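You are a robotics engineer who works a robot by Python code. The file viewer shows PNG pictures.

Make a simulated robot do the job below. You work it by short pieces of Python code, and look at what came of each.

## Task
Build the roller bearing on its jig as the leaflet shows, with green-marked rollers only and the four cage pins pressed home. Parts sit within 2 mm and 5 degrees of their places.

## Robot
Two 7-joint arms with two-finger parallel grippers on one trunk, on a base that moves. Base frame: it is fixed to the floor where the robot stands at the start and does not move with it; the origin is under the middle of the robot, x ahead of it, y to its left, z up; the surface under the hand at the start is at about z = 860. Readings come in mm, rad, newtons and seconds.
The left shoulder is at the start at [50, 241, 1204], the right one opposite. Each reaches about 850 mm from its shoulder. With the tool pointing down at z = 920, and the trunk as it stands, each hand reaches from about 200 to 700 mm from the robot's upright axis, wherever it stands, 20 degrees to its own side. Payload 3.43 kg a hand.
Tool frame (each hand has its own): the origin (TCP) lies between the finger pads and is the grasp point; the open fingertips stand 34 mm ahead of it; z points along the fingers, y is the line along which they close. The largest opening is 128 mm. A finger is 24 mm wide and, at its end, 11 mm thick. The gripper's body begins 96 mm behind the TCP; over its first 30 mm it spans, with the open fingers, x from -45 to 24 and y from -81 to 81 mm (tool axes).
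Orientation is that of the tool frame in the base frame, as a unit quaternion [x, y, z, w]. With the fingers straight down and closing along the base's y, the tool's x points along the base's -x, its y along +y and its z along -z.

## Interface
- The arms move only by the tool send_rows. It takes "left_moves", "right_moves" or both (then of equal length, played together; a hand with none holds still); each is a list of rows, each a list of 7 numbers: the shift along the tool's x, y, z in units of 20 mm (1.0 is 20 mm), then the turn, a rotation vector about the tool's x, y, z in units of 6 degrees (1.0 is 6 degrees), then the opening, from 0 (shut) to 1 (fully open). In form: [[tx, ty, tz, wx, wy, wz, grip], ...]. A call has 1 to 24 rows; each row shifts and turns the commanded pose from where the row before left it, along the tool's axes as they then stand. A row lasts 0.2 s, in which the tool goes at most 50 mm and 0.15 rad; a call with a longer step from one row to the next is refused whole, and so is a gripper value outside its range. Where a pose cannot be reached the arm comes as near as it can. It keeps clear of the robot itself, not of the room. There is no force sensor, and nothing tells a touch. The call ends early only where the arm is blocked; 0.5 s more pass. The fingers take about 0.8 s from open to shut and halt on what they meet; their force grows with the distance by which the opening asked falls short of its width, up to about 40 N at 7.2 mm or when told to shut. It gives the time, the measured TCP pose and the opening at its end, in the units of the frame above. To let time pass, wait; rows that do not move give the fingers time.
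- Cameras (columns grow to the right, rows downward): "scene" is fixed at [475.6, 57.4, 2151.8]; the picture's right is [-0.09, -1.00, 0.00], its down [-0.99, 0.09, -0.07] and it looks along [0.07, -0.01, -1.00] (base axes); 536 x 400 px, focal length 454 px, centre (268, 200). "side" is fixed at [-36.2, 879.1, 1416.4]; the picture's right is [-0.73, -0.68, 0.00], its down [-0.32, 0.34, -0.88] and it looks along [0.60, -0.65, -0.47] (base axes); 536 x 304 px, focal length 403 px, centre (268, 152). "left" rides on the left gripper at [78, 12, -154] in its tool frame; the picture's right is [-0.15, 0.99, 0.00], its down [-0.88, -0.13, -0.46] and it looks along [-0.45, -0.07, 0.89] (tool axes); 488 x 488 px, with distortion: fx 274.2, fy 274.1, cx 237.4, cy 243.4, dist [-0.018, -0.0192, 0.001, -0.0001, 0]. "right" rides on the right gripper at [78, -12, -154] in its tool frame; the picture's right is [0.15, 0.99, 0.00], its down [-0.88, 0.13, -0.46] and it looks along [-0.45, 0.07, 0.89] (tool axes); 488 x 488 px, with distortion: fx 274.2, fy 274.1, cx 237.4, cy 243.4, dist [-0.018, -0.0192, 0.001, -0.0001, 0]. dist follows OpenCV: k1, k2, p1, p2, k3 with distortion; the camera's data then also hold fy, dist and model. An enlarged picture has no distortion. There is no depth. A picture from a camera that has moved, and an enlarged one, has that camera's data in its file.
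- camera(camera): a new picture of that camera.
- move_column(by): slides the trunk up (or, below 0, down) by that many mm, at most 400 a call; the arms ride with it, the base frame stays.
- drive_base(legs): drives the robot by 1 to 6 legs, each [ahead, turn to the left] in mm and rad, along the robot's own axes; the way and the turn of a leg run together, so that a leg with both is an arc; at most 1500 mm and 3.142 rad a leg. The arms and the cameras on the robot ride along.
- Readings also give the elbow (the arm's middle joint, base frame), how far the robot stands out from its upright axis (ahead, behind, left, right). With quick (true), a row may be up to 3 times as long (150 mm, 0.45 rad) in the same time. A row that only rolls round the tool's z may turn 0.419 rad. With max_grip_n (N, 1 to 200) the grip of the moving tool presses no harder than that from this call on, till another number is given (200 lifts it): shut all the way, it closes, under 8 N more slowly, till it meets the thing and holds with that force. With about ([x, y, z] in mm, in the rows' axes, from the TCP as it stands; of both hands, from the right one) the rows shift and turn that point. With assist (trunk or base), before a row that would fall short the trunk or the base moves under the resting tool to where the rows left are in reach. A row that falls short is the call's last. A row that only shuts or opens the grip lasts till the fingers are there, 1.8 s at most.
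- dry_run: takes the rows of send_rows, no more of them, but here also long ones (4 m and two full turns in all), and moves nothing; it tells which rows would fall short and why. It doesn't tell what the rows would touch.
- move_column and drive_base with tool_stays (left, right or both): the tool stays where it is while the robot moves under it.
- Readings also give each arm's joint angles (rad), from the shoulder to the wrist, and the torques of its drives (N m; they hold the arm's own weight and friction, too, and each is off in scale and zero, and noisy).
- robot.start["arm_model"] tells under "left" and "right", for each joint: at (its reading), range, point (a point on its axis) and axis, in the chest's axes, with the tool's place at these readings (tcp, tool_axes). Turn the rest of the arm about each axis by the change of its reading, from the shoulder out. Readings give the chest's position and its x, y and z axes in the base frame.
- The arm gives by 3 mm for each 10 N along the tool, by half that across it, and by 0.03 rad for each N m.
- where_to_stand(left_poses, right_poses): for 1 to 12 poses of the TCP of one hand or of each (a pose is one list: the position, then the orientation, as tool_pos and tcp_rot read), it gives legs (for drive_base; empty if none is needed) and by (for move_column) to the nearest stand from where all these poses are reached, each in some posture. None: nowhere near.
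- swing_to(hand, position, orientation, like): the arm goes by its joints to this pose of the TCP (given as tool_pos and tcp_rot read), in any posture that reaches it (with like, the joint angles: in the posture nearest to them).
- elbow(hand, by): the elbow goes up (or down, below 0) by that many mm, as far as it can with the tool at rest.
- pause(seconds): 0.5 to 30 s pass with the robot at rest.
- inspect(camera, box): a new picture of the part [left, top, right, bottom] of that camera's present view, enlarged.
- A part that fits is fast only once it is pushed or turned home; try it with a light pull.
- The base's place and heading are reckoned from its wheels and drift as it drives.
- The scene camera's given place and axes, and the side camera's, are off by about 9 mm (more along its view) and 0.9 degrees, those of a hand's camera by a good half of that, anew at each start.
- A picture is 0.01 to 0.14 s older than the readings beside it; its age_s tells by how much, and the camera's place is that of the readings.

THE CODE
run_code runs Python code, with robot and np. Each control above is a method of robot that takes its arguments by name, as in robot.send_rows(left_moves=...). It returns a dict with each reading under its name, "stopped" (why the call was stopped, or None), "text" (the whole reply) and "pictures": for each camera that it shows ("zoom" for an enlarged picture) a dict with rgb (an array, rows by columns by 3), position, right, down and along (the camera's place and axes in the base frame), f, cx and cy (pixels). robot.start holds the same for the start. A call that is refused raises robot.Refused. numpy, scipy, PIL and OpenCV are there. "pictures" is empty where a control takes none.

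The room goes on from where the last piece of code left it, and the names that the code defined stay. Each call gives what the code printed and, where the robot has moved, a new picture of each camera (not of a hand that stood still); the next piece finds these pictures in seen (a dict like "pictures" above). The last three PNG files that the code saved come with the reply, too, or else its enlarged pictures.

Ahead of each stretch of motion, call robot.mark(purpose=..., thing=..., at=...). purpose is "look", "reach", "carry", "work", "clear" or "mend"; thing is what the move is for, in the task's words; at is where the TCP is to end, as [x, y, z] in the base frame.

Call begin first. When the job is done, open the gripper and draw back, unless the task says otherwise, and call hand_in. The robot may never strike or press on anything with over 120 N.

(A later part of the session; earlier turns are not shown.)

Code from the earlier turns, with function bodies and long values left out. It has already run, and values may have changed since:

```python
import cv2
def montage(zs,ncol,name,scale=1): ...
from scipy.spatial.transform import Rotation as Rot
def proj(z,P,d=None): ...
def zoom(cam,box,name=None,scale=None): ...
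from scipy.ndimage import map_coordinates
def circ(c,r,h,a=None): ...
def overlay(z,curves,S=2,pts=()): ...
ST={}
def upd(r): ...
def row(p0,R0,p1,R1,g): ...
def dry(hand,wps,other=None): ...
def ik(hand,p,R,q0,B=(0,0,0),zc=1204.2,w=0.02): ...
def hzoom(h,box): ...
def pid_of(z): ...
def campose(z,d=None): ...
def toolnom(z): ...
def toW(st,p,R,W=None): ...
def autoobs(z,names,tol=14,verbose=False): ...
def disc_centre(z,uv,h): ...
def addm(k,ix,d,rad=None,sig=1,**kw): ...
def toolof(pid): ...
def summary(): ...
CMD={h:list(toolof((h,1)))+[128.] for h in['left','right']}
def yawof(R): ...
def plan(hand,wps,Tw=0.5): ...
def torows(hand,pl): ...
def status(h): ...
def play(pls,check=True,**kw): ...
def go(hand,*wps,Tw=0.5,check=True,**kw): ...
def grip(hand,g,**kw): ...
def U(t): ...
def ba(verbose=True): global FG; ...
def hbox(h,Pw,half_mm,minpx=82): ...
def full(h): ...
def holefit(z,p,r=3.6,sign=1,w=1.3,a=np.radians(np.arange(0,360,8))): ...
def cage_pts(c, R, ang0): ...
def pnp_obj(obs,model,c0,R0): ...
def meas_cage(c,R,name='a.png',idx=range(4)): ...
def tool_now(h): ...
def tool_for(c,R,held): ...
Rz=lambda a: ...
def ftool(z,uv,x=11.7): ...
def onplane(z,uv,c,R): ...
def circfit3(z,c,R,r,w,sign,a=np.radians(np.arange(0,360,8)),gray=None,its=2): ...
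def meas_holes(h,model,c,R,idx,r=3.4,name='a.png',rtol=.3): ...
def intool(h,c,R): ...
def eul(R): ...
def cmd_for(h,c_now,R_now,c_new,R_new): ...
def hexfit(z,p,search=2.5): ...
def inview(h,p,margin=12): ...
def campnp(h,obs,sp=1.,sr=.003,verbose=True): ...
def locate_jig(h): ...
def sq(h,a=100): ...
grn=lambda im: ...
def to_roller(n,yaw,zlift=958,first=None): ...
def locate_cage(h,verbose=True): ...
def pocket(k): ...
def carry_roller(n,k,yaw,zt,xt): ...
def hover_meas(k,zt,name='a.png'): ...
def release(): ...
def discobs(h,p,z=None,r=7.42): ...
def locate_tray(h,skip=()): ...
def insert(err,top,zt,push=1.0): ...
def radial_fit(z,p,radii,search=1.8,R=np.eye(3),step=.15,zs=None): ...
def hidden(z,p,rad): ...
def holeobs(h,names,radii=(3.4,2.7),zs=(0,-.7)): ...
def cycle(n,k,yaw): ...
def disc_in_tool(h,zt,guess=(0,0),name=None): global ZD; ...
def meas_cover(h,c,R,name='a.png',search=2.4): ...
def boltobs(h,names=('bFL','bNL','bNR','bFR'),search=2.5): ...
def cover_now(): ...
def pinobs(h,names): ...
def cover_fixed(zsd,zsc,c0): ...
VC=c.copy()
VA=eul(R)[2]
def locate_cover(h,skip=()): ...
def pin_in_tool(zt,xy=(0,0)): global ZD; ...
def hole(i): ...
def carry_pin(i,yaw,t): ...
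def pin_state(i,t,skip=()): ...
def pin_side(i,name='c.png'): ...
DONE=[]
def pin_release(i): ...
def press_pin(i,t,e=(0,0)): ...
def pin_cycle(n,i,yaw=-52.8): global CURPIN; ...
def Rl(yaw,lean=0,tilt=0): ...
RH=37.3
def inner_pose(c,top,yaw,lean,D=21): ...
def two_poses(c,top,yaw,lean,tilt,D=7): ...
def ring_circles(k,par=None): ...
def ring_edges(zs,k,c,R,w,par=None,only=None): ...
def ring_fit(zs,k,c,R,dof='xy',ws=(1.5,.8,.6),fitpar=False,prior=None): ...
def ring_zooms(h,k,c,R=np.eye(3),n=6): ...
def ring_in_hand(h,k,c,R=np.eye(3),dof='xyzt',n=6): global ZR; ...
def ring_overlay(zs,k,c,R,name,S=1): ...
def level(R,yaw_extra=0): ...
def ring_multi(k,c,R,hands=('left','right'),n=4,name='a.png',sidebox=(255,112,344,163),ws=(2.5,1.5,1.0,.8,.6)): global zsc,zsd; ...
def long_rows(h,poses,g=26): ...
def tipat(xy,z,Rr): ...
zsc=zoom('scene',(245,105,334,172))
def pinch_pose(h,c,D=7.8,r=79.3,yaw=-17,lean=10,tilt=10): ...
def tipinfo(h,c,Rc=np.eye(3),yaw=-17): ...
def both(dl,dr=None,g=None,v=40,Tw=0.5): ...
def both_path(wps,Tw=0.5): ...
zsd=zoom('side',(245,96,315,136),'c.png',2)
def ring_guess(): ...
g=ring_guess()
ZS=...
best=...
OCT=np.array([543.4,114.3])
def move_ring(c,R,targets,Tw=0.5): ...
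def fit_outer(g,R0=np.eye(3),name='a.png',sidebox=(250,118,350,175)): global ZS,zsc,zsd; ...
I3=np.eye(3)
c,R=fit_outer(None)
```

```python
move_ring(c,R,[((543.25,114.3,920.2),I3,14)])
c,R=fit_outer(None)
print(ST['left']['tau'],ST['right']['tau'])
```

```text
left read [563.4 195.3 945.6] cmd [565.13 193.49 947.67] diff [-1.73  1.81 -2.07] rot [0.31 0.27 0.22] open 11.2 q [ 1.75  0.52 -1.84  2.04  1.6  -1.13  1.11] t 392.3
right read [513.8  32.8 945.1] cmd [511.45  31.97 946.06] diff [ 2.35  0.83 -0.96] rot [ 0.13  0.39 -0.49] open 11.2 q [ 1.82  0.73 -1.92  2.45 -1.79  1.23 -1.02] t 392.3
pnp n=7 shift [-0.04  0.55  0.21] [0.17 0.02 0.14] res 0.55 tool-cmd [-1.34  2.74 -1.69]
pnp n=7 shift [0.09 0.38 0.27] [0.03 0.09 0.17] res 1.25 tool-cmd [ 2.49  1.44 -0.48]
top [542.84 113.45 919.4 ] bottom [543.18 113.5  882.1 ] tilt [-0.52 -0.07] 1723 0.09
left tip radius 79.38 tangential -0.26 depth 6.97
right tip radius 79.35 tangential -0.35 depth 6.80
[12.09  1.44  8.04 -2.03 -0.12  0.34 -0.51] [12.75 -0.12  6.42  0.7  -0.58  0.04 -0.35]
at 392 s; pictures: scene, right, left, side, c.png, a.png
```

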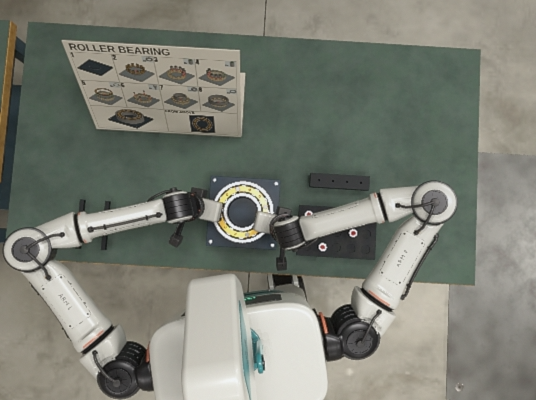

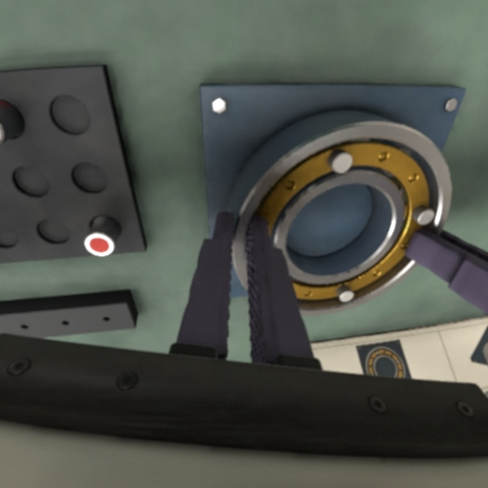

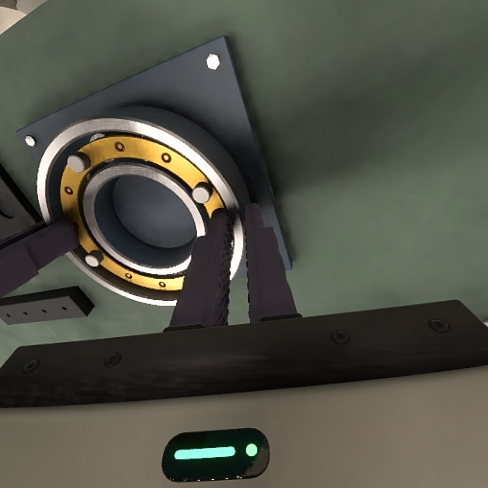

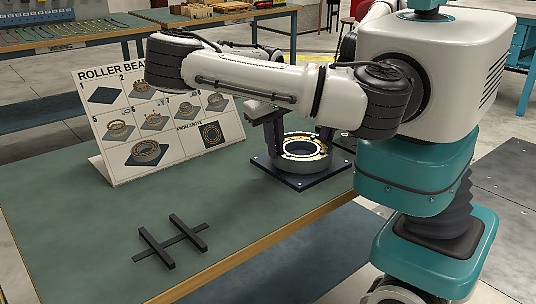

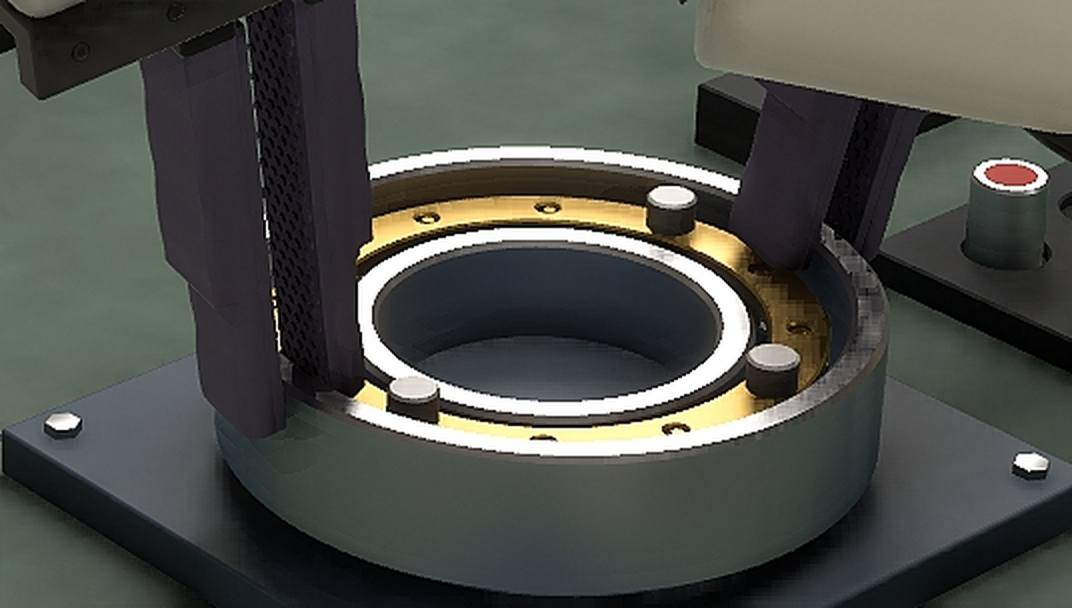

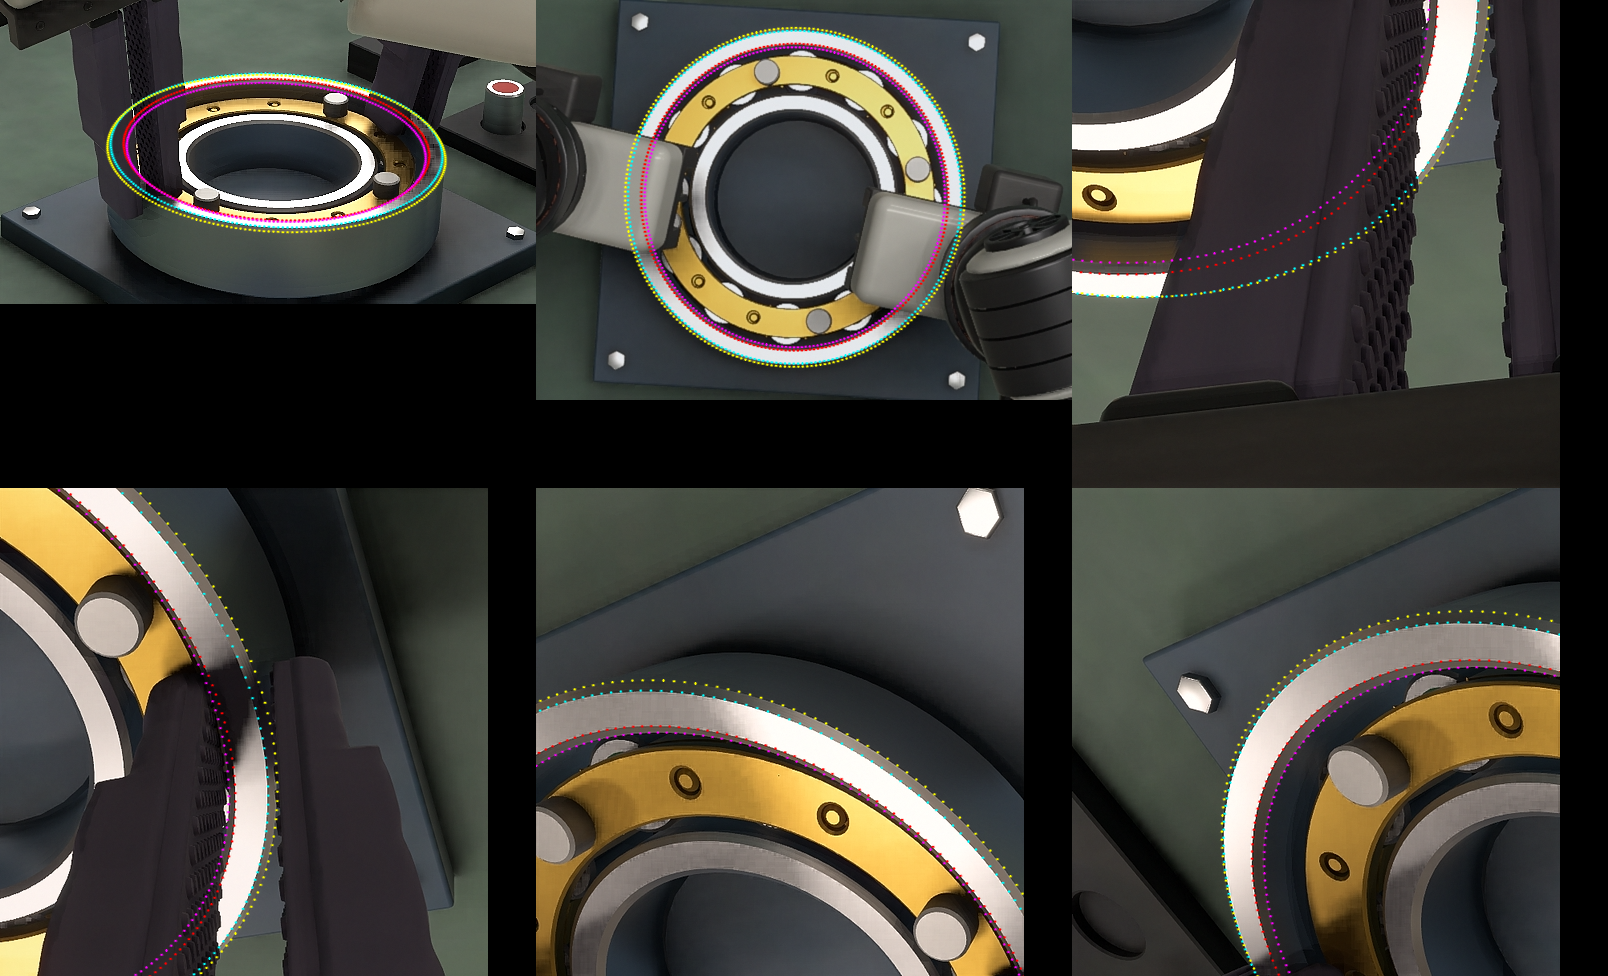

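```python
robot.mark(purpose='clear',thing='outer ring',at=list(CMD['right'][0]))
play({h:[(CMD[h][0],CMD[h][1],0)]*5 for h in('left','right')},max_grip_n=4)
zsd=zoom('side',(250,122,350,179),'b.png',2)
play({h:[(CMD[h][0],CMD[h][1],g_) for g_ in(16,22,22)] for h in('left','right')},max_grip_n=200)
c,R=fit_outer(np.array([543.2,114.,912.]),sidebox=(250,122,350,179))
```

```text
left read [562.7 196.8 948.1] cmd [565.13 193.49 947.67] diff [-2.43  3.31  0.43] rot [ 0.27 -0.09  0.03] open 9.6 q [ 1.75  0.53 -1.84  2.05  1.59 -1.13  1.11] t 394.0
right read [513.3  32.1 947.1] cmd [511.45  31.97 946.06] diff [1.85 0.13 1.04] rot [-0.06  0.03 -0.08] open 2.1 q [ 1.82  0.73 -1.92  2.45 -1.78  1.23 -1.03] t 394.0
left read [563.9 195.1 946. ] cmd [565.13 193.49 947.67] diff [-1.23  1.61 -1.67] rot [ 0.07  0.15 -0.13] open 21.5 q [ 1.75  0.53 -1.84  2.04  1.59 -1.12  1.1 ] t 395.5
right read [514.8  33.2 945.7] cmd [511.45  31.97 946.06] diff [ 3.35  1.23 -0.36] rot [0.4  0.07 0.08] open 21.6 q [ 1.82  0.74 -1.92  2.45 -1.79  1.22 -1.03] t 395.5
pnp n=7 shift [0.57 0.85 0.34] [ 0.03 -0.02  0.02] res 0.78 tool-cmd [-1.71  2.54 -2.03]
pnp n=7 shift [-0.36  0.17 -0.36] [-0.13  0.01  0.02] res 1.09 tool-cmd [ 1.96  1.36 -0.61]
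top [543.   113.91 911.9 ] bottom [542.94 113.97 874.6 ] tilt [ 0.1  -0.08] 1729 0.078
left tip radius 78.43 tangential -0.46 depth -0.47
right tip radius 79.85 tangential -0.80 depth -0.37
at 396 s; pictures: scene, right, left, side, b.png, c.png, a.png
```

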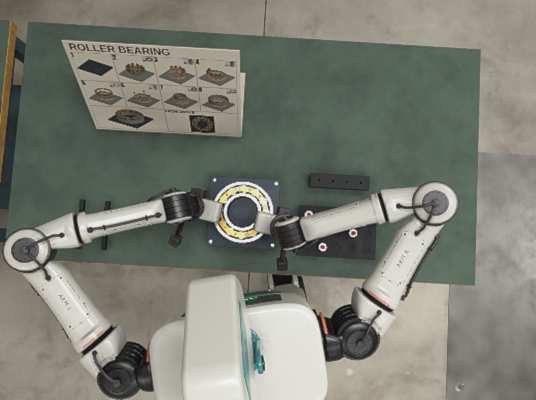

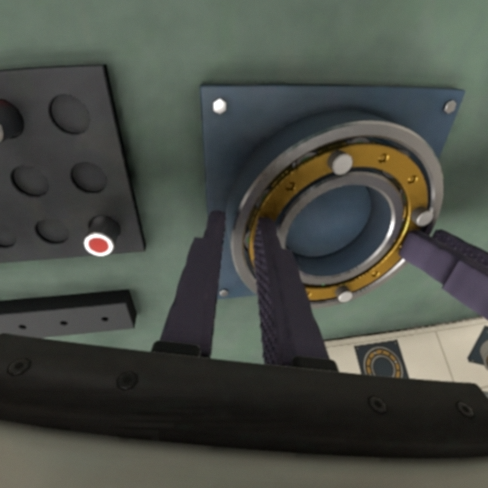

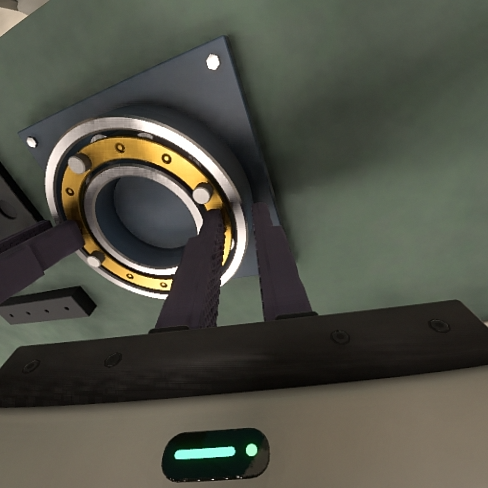

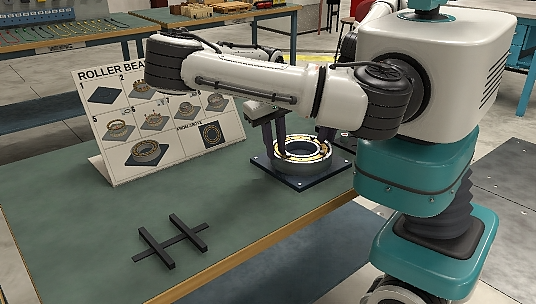

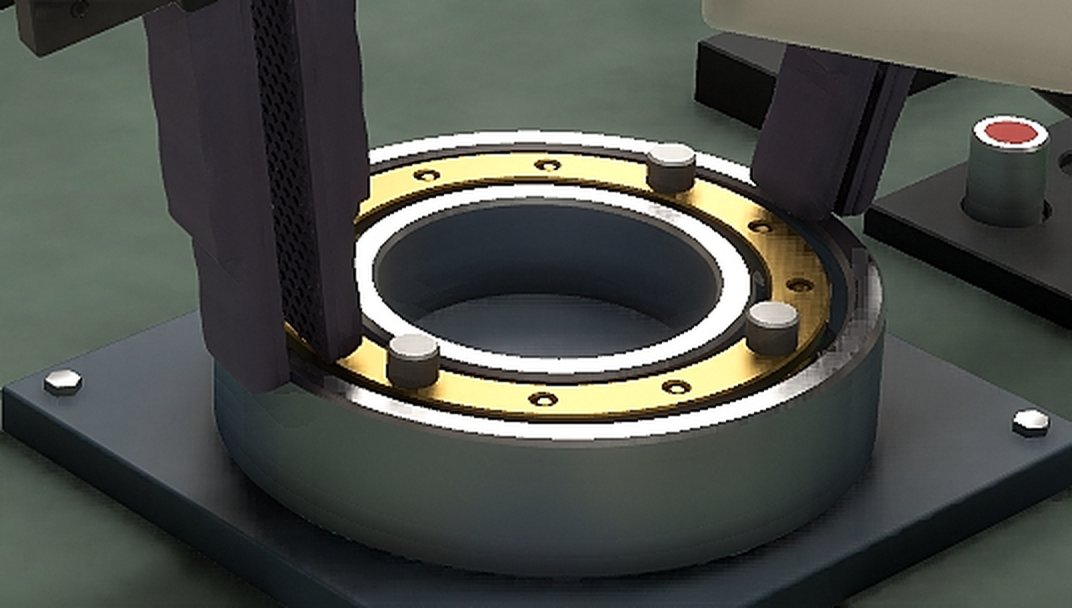

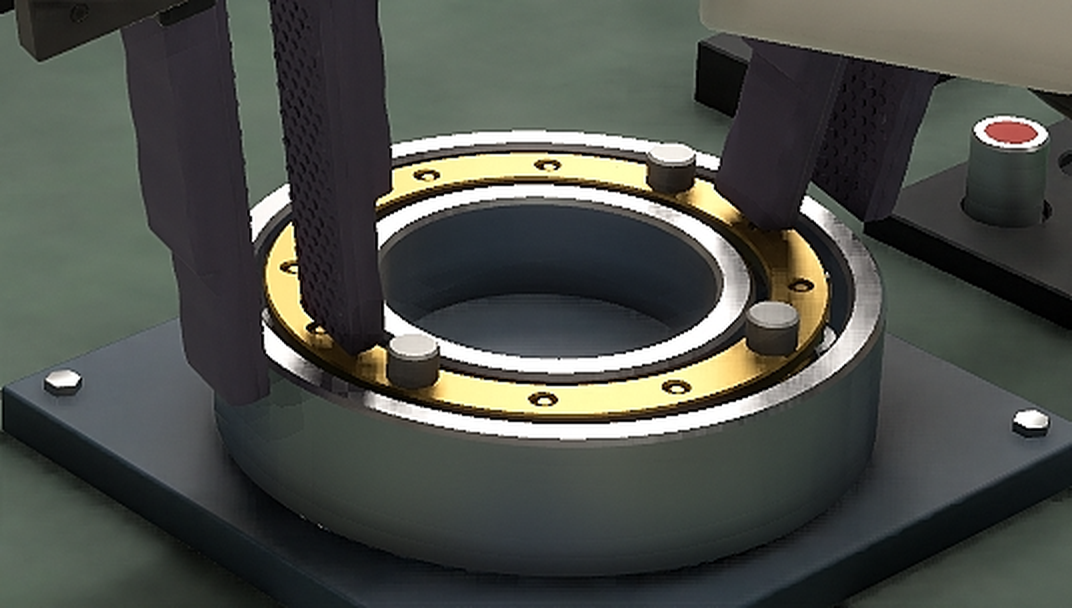

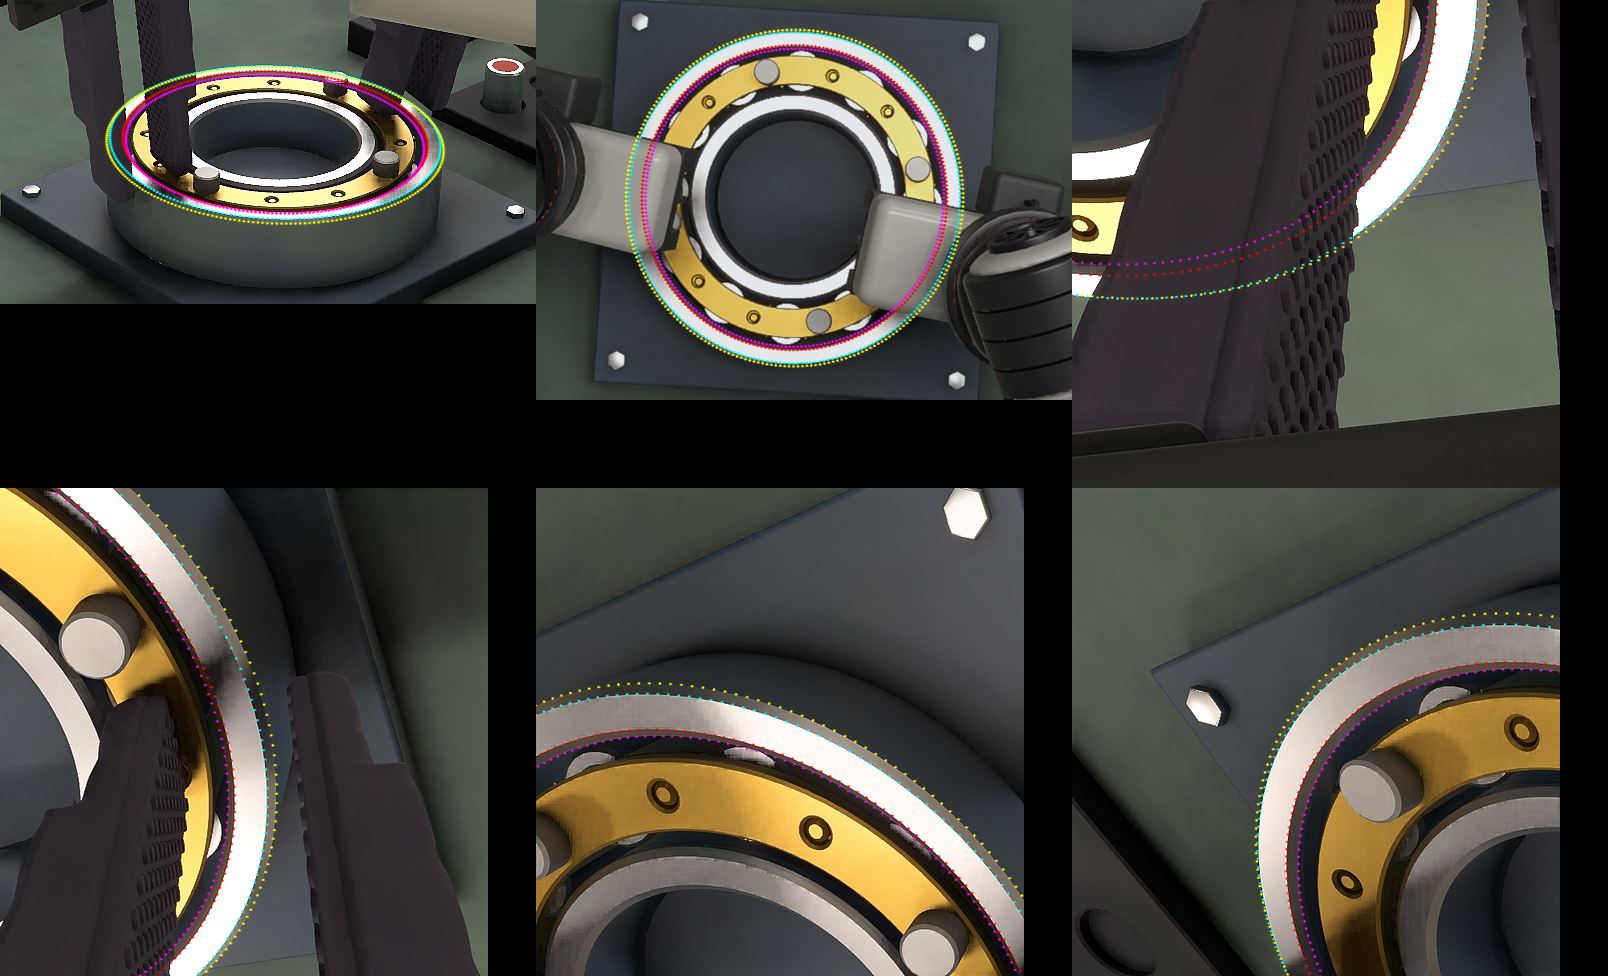

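```python
ims=[]
for h in('left','right'):
    for k in range(4):
        p=np.array([VC[0],VC[1],916.])+63.94*U(VA+90*k)
        if inview(h,p,0): ims.append(hbox(h,p,14)['rgb'])
montage(ims,4,'a.png')
for i in range(4):
    try: print(pin_side(i))
    except Exception as e: print(e)
```

```text
19.26
9.72
8.73
9.23
at 396 s; pictures: a.png, c.png
```

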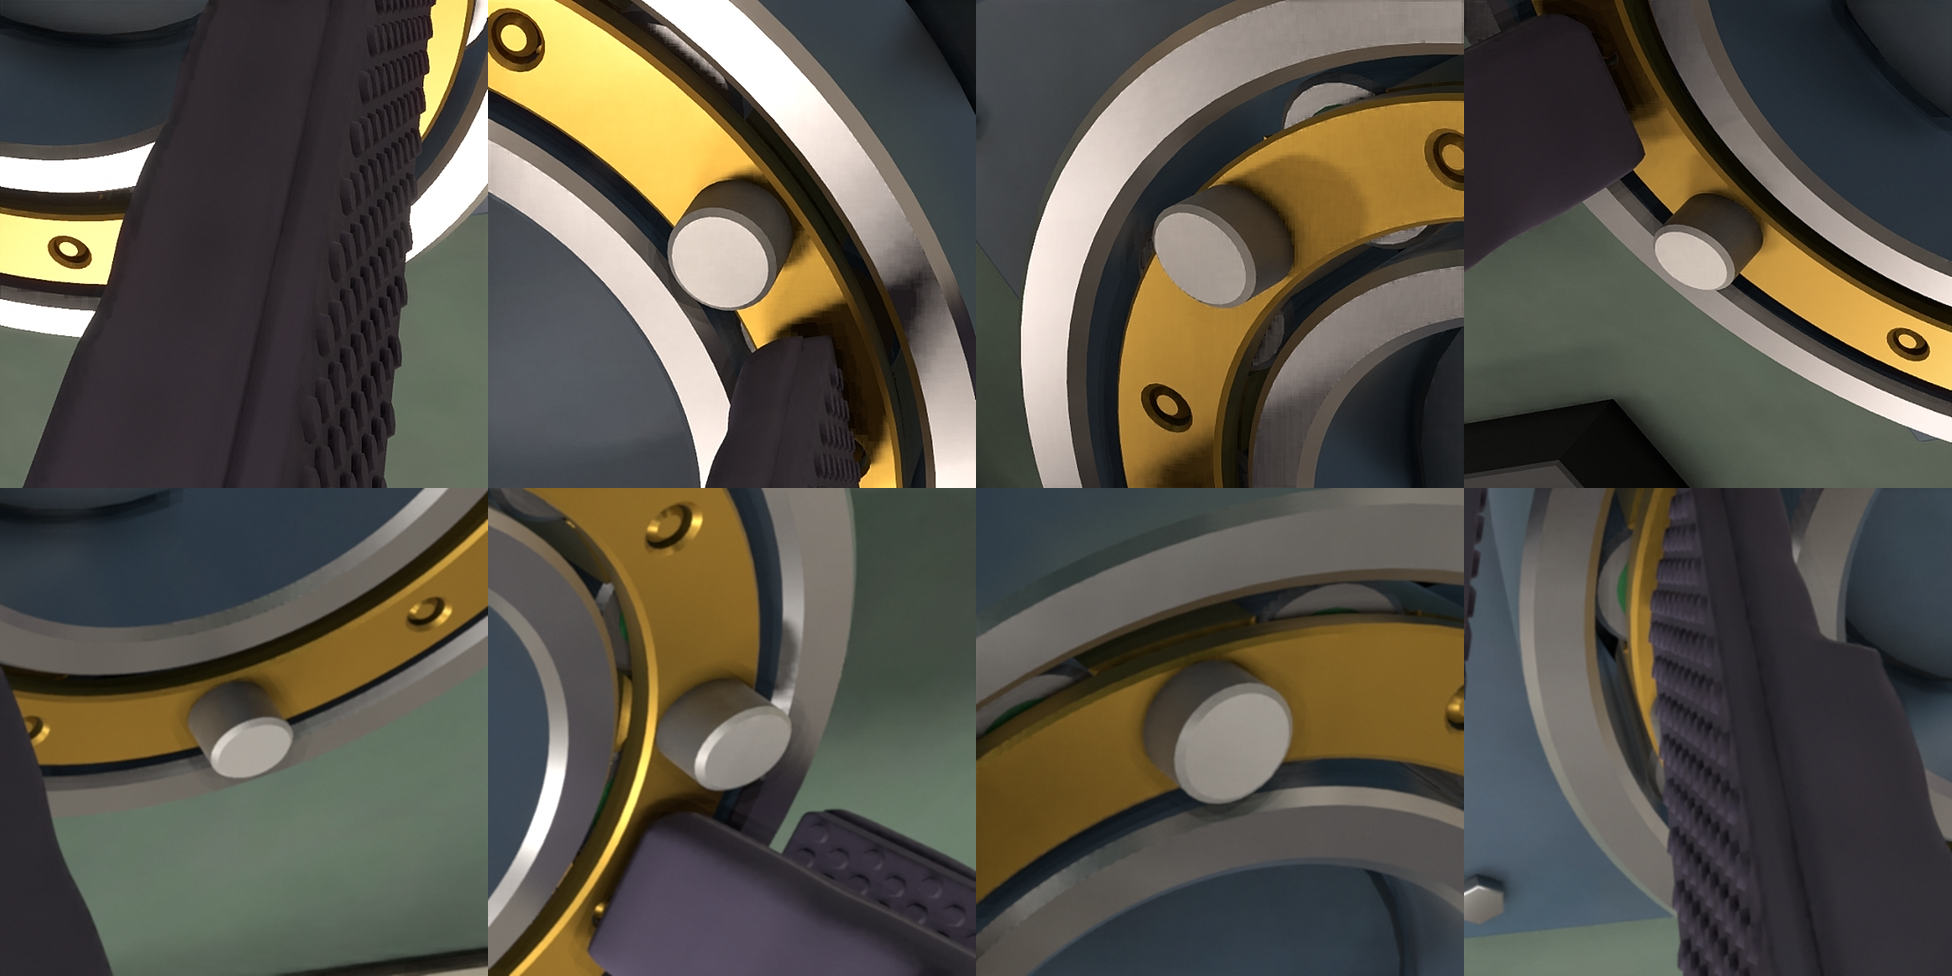

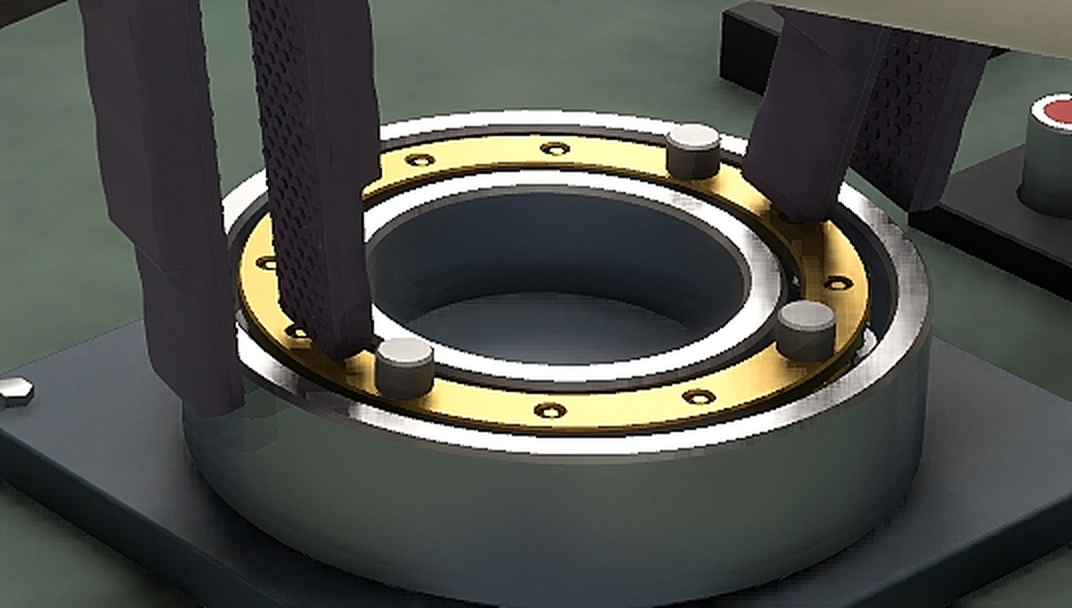

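```python
eL=CMD['left'][0]+[25,130,125]; eR=CMD['right'][0]+[25,-130,125]
robot.mark(purpose='clear',thing='roller bearing',at=list(eR))
play({'left':plan('left',[(CMD['left'][0]+[0,4,36],None,24,80),(eL,None,128,170)],0.5),
      'right':plan('right',[(CMD['right'][0]+[0,-4,36],None,24,80),(eR,None,128,170)],0.5)})
zsd=zoom('side',(255,125,344,176),'b.png',2); zsc=zoom('scene',(200,178,293,248),'a.png',2)
for k,g in(('outer',c),('inner',np.array([543.5,114.2,912.]))):
    c1,R1,_,ne,res=ring_fit([zsd,zsc],k,g,np.eye(3),'xyzt',ws=(1.5,1,.8,.6)); print(k,c1,np.degrees(R1[:2,2]),ne,round(res,3))
print([pin_side(i,'b.png') for i in range(4)])
z3=zoom('scene',(285,160,395,265),'c.png',1)
```

```text
left read [ 588.6  325.9 1071.5] cmd [ 590.13  323.49 1072.67] diff [-1.53  2.41 -1.17] rot [-0.03  0.16 -0.25] open 128.1 q [ 1.96  0.9  -1.7   1.98  1.93 -1.43  0.68] t 397.9
right read [ 537.3  -97.3 1070.8] cmd [ 536.45  -98.03 1071.06] diff [ 0.85  0.73 -0.26] rot [ 0.38 -0.14 -0.16] open 128.2 q [ 2.13  1.3  -1.73  2.4  -1.29  1.53 -1.66] t 397.9
outer [542.89 113.94 912.03] [ 0.05 -0.01] 877 0.088
inner [543.13 114.48 912.04] [0.04 0.  ] 923 0.089
[9.68, 9.72, 8.73, 9.35]
at 398 s; pictures: scene, right, left, side, a.png, b.png, c.png
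```

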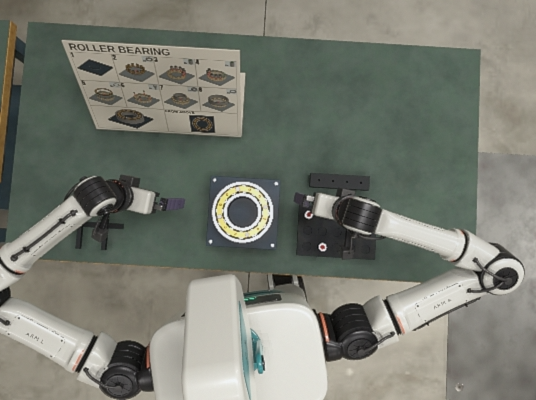

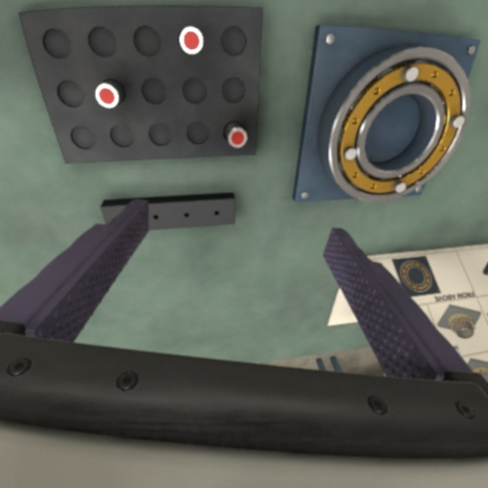

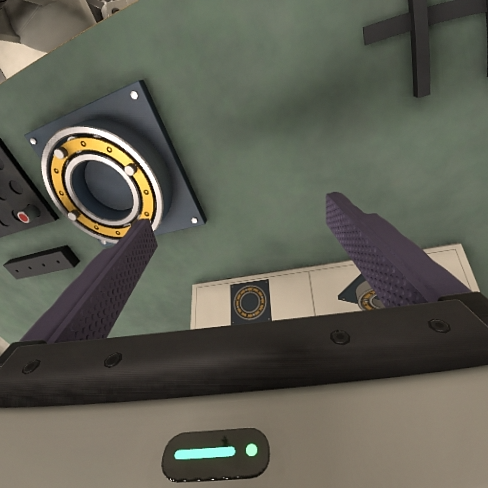

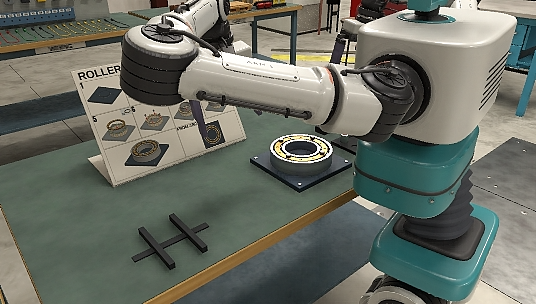

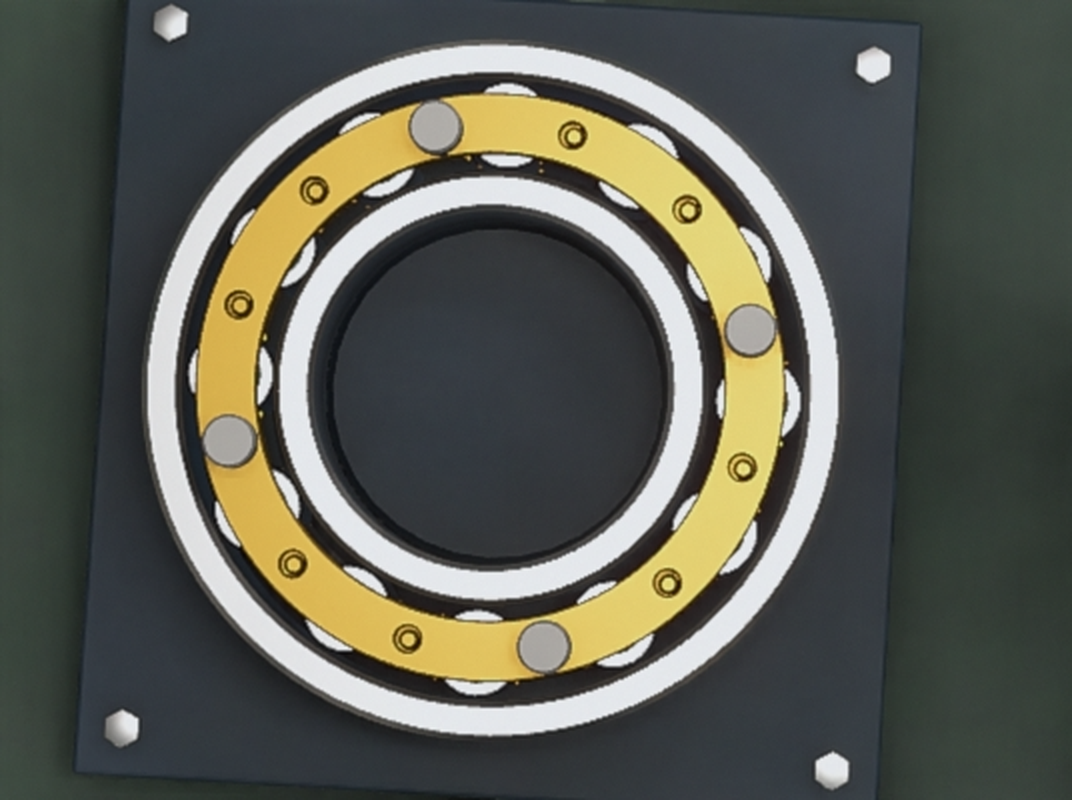

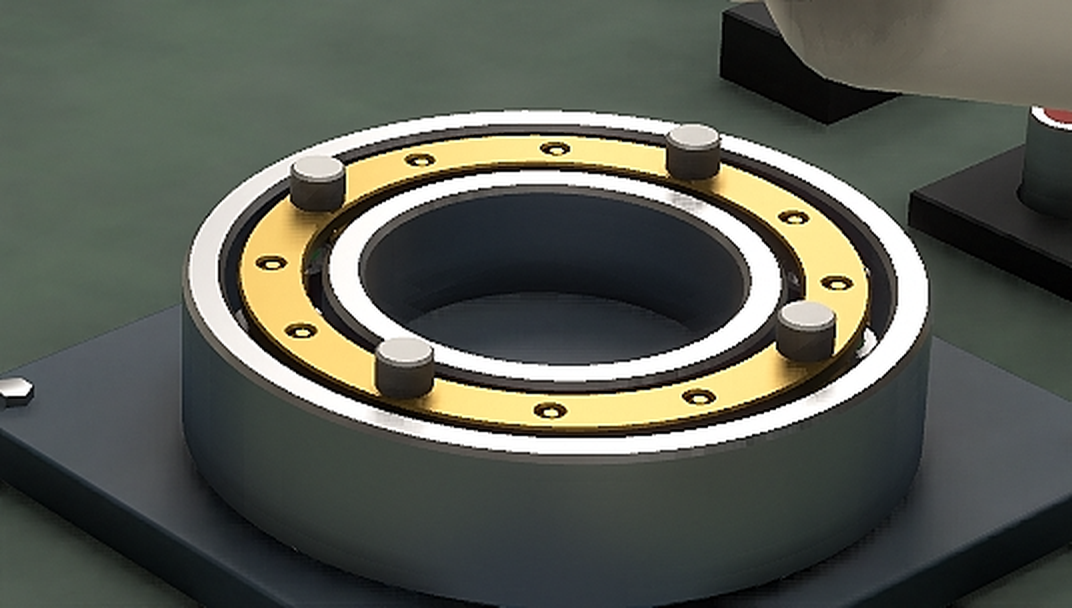

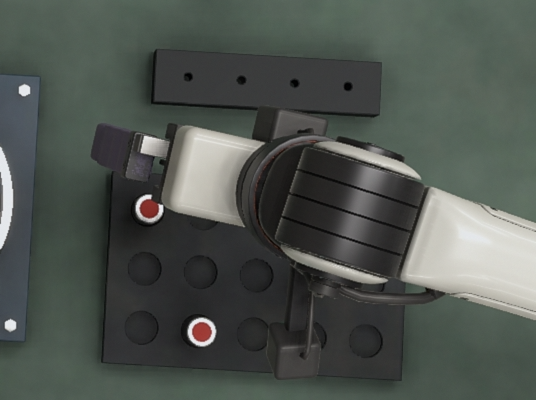

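```python
for h in('left','right'): locate_cover(h,DONE)
a=np.radians(np.arange(0,360,6)); ims=[]
for i in range(4):
    p=np.r_[hole(i)[:2],VC[2]+6]
    u=proj(seen['side'],p[None])[0] if False else None
    zs={'side':zsd}
    for h in('left','right'):
        if inview(h,p,0): zs[h]=hbox(h,p,14)
    out={}
    for n,z in zs.items():
        g=cv2.GaussianBlur(z['rgb'].astype(float).mean(2),(0,0),.8); hs=np.arange(6.5,14,.05); S=[]
        for hh in hs:
            f=lambda r:map_coordinates(g,(proj(z,circ(hole(i),r,VC[2]+hh,a))-.5).T[::-1],order=1)
            S.append(np.clip(f(5.0)-f(5.9),-20,20).mean())
        S=np.array(S); out[n]=round(float(hs[S.argmax()]),2)
        if n!='side': ims.append(overlay(z,[circ(hole(i),5.45,VC[2]+8.8,a),circ(hole(i),6.3,VC[2],a)],1))
    print(i,out)
montage(ims,4,'a.png')
```

```text
pnp n=12 shift [0.18 0.35 0.04] [-0.08 -0.01  0.03] res 0.61 tool-cmd [-2.36  2.15 -0.96]
pnp n=12 shift [-0.17  0.79 -0.17] [-0.05  0.03  0.03] res 0.9 tool-cmd [0.71 1.09 0.61]
0 {'side': 8.45, 'left': 8.2, 'right': 6.5}
1 {'side': 9.35, 'left': 8.9, 'right': 6.5}
2 {'side': 8.6, 'left': 8.8, 'right': 9.15}
3 {'side': 8.65, 'left': 8.9, 'right': 8.85}
at 398 s; pictures: a.png
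```

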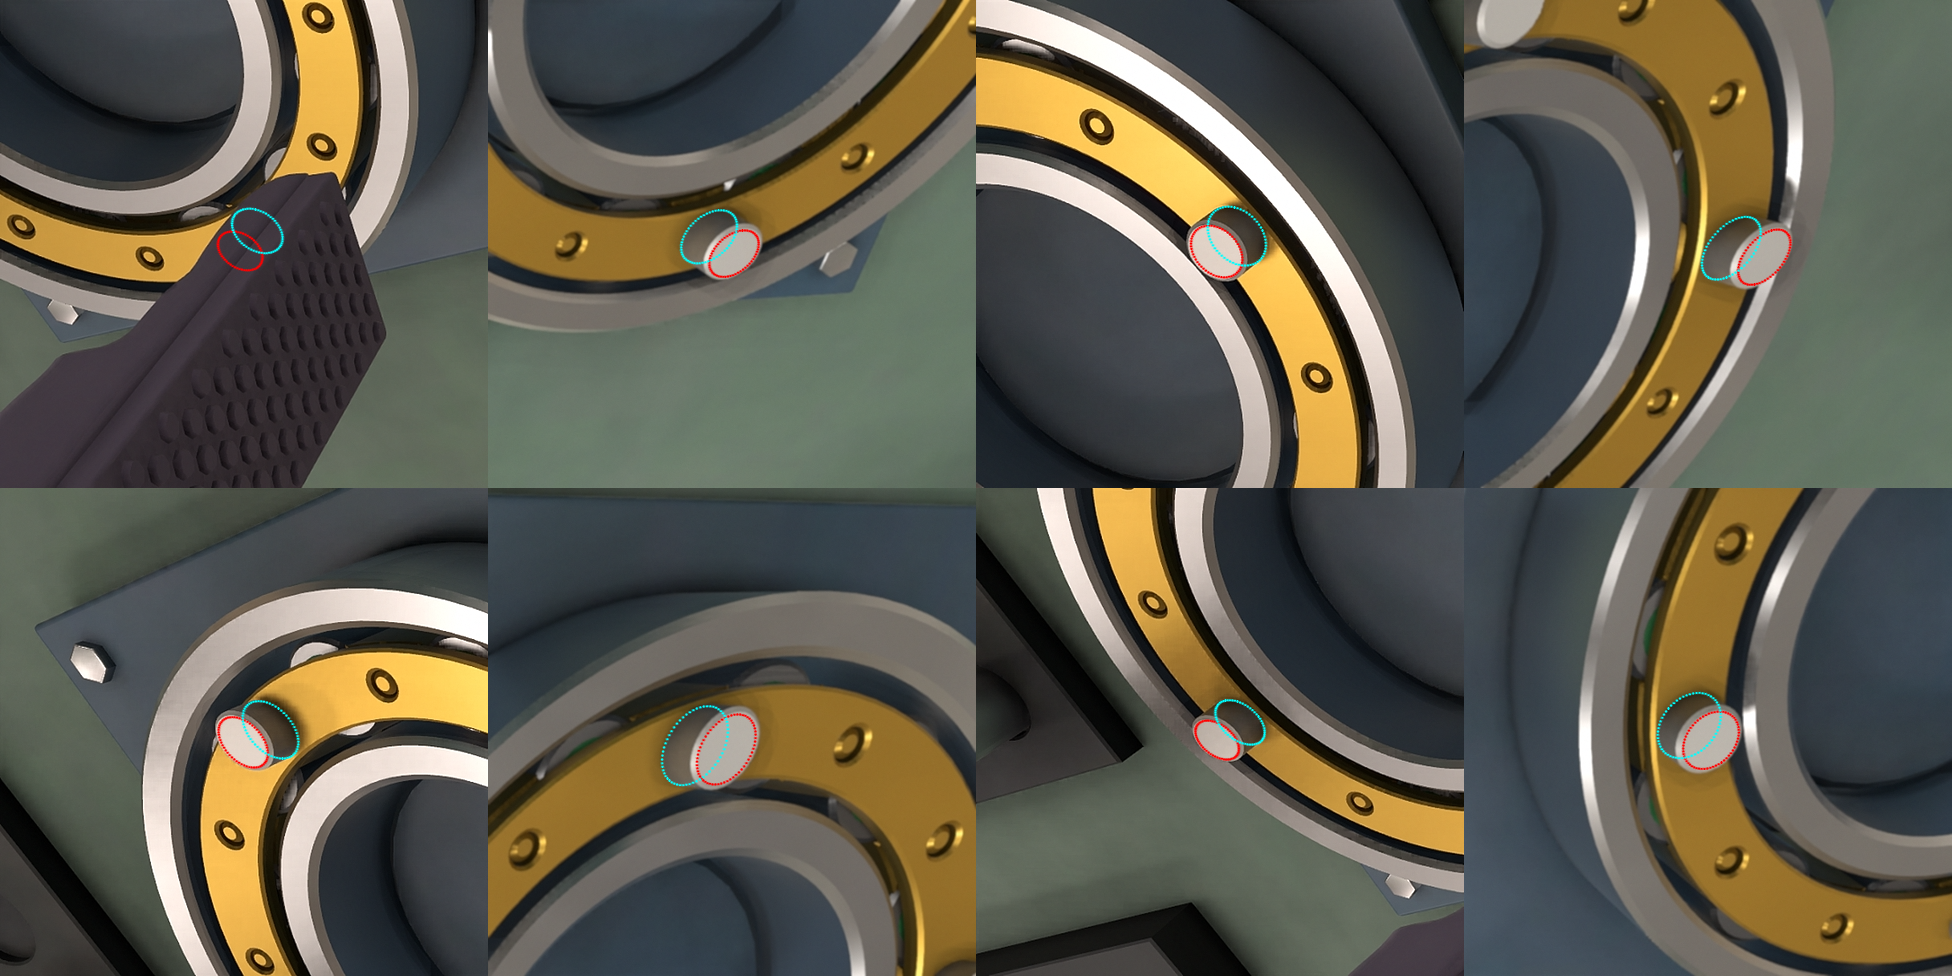

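Request:
hand_in()

```text
Handed in.
```

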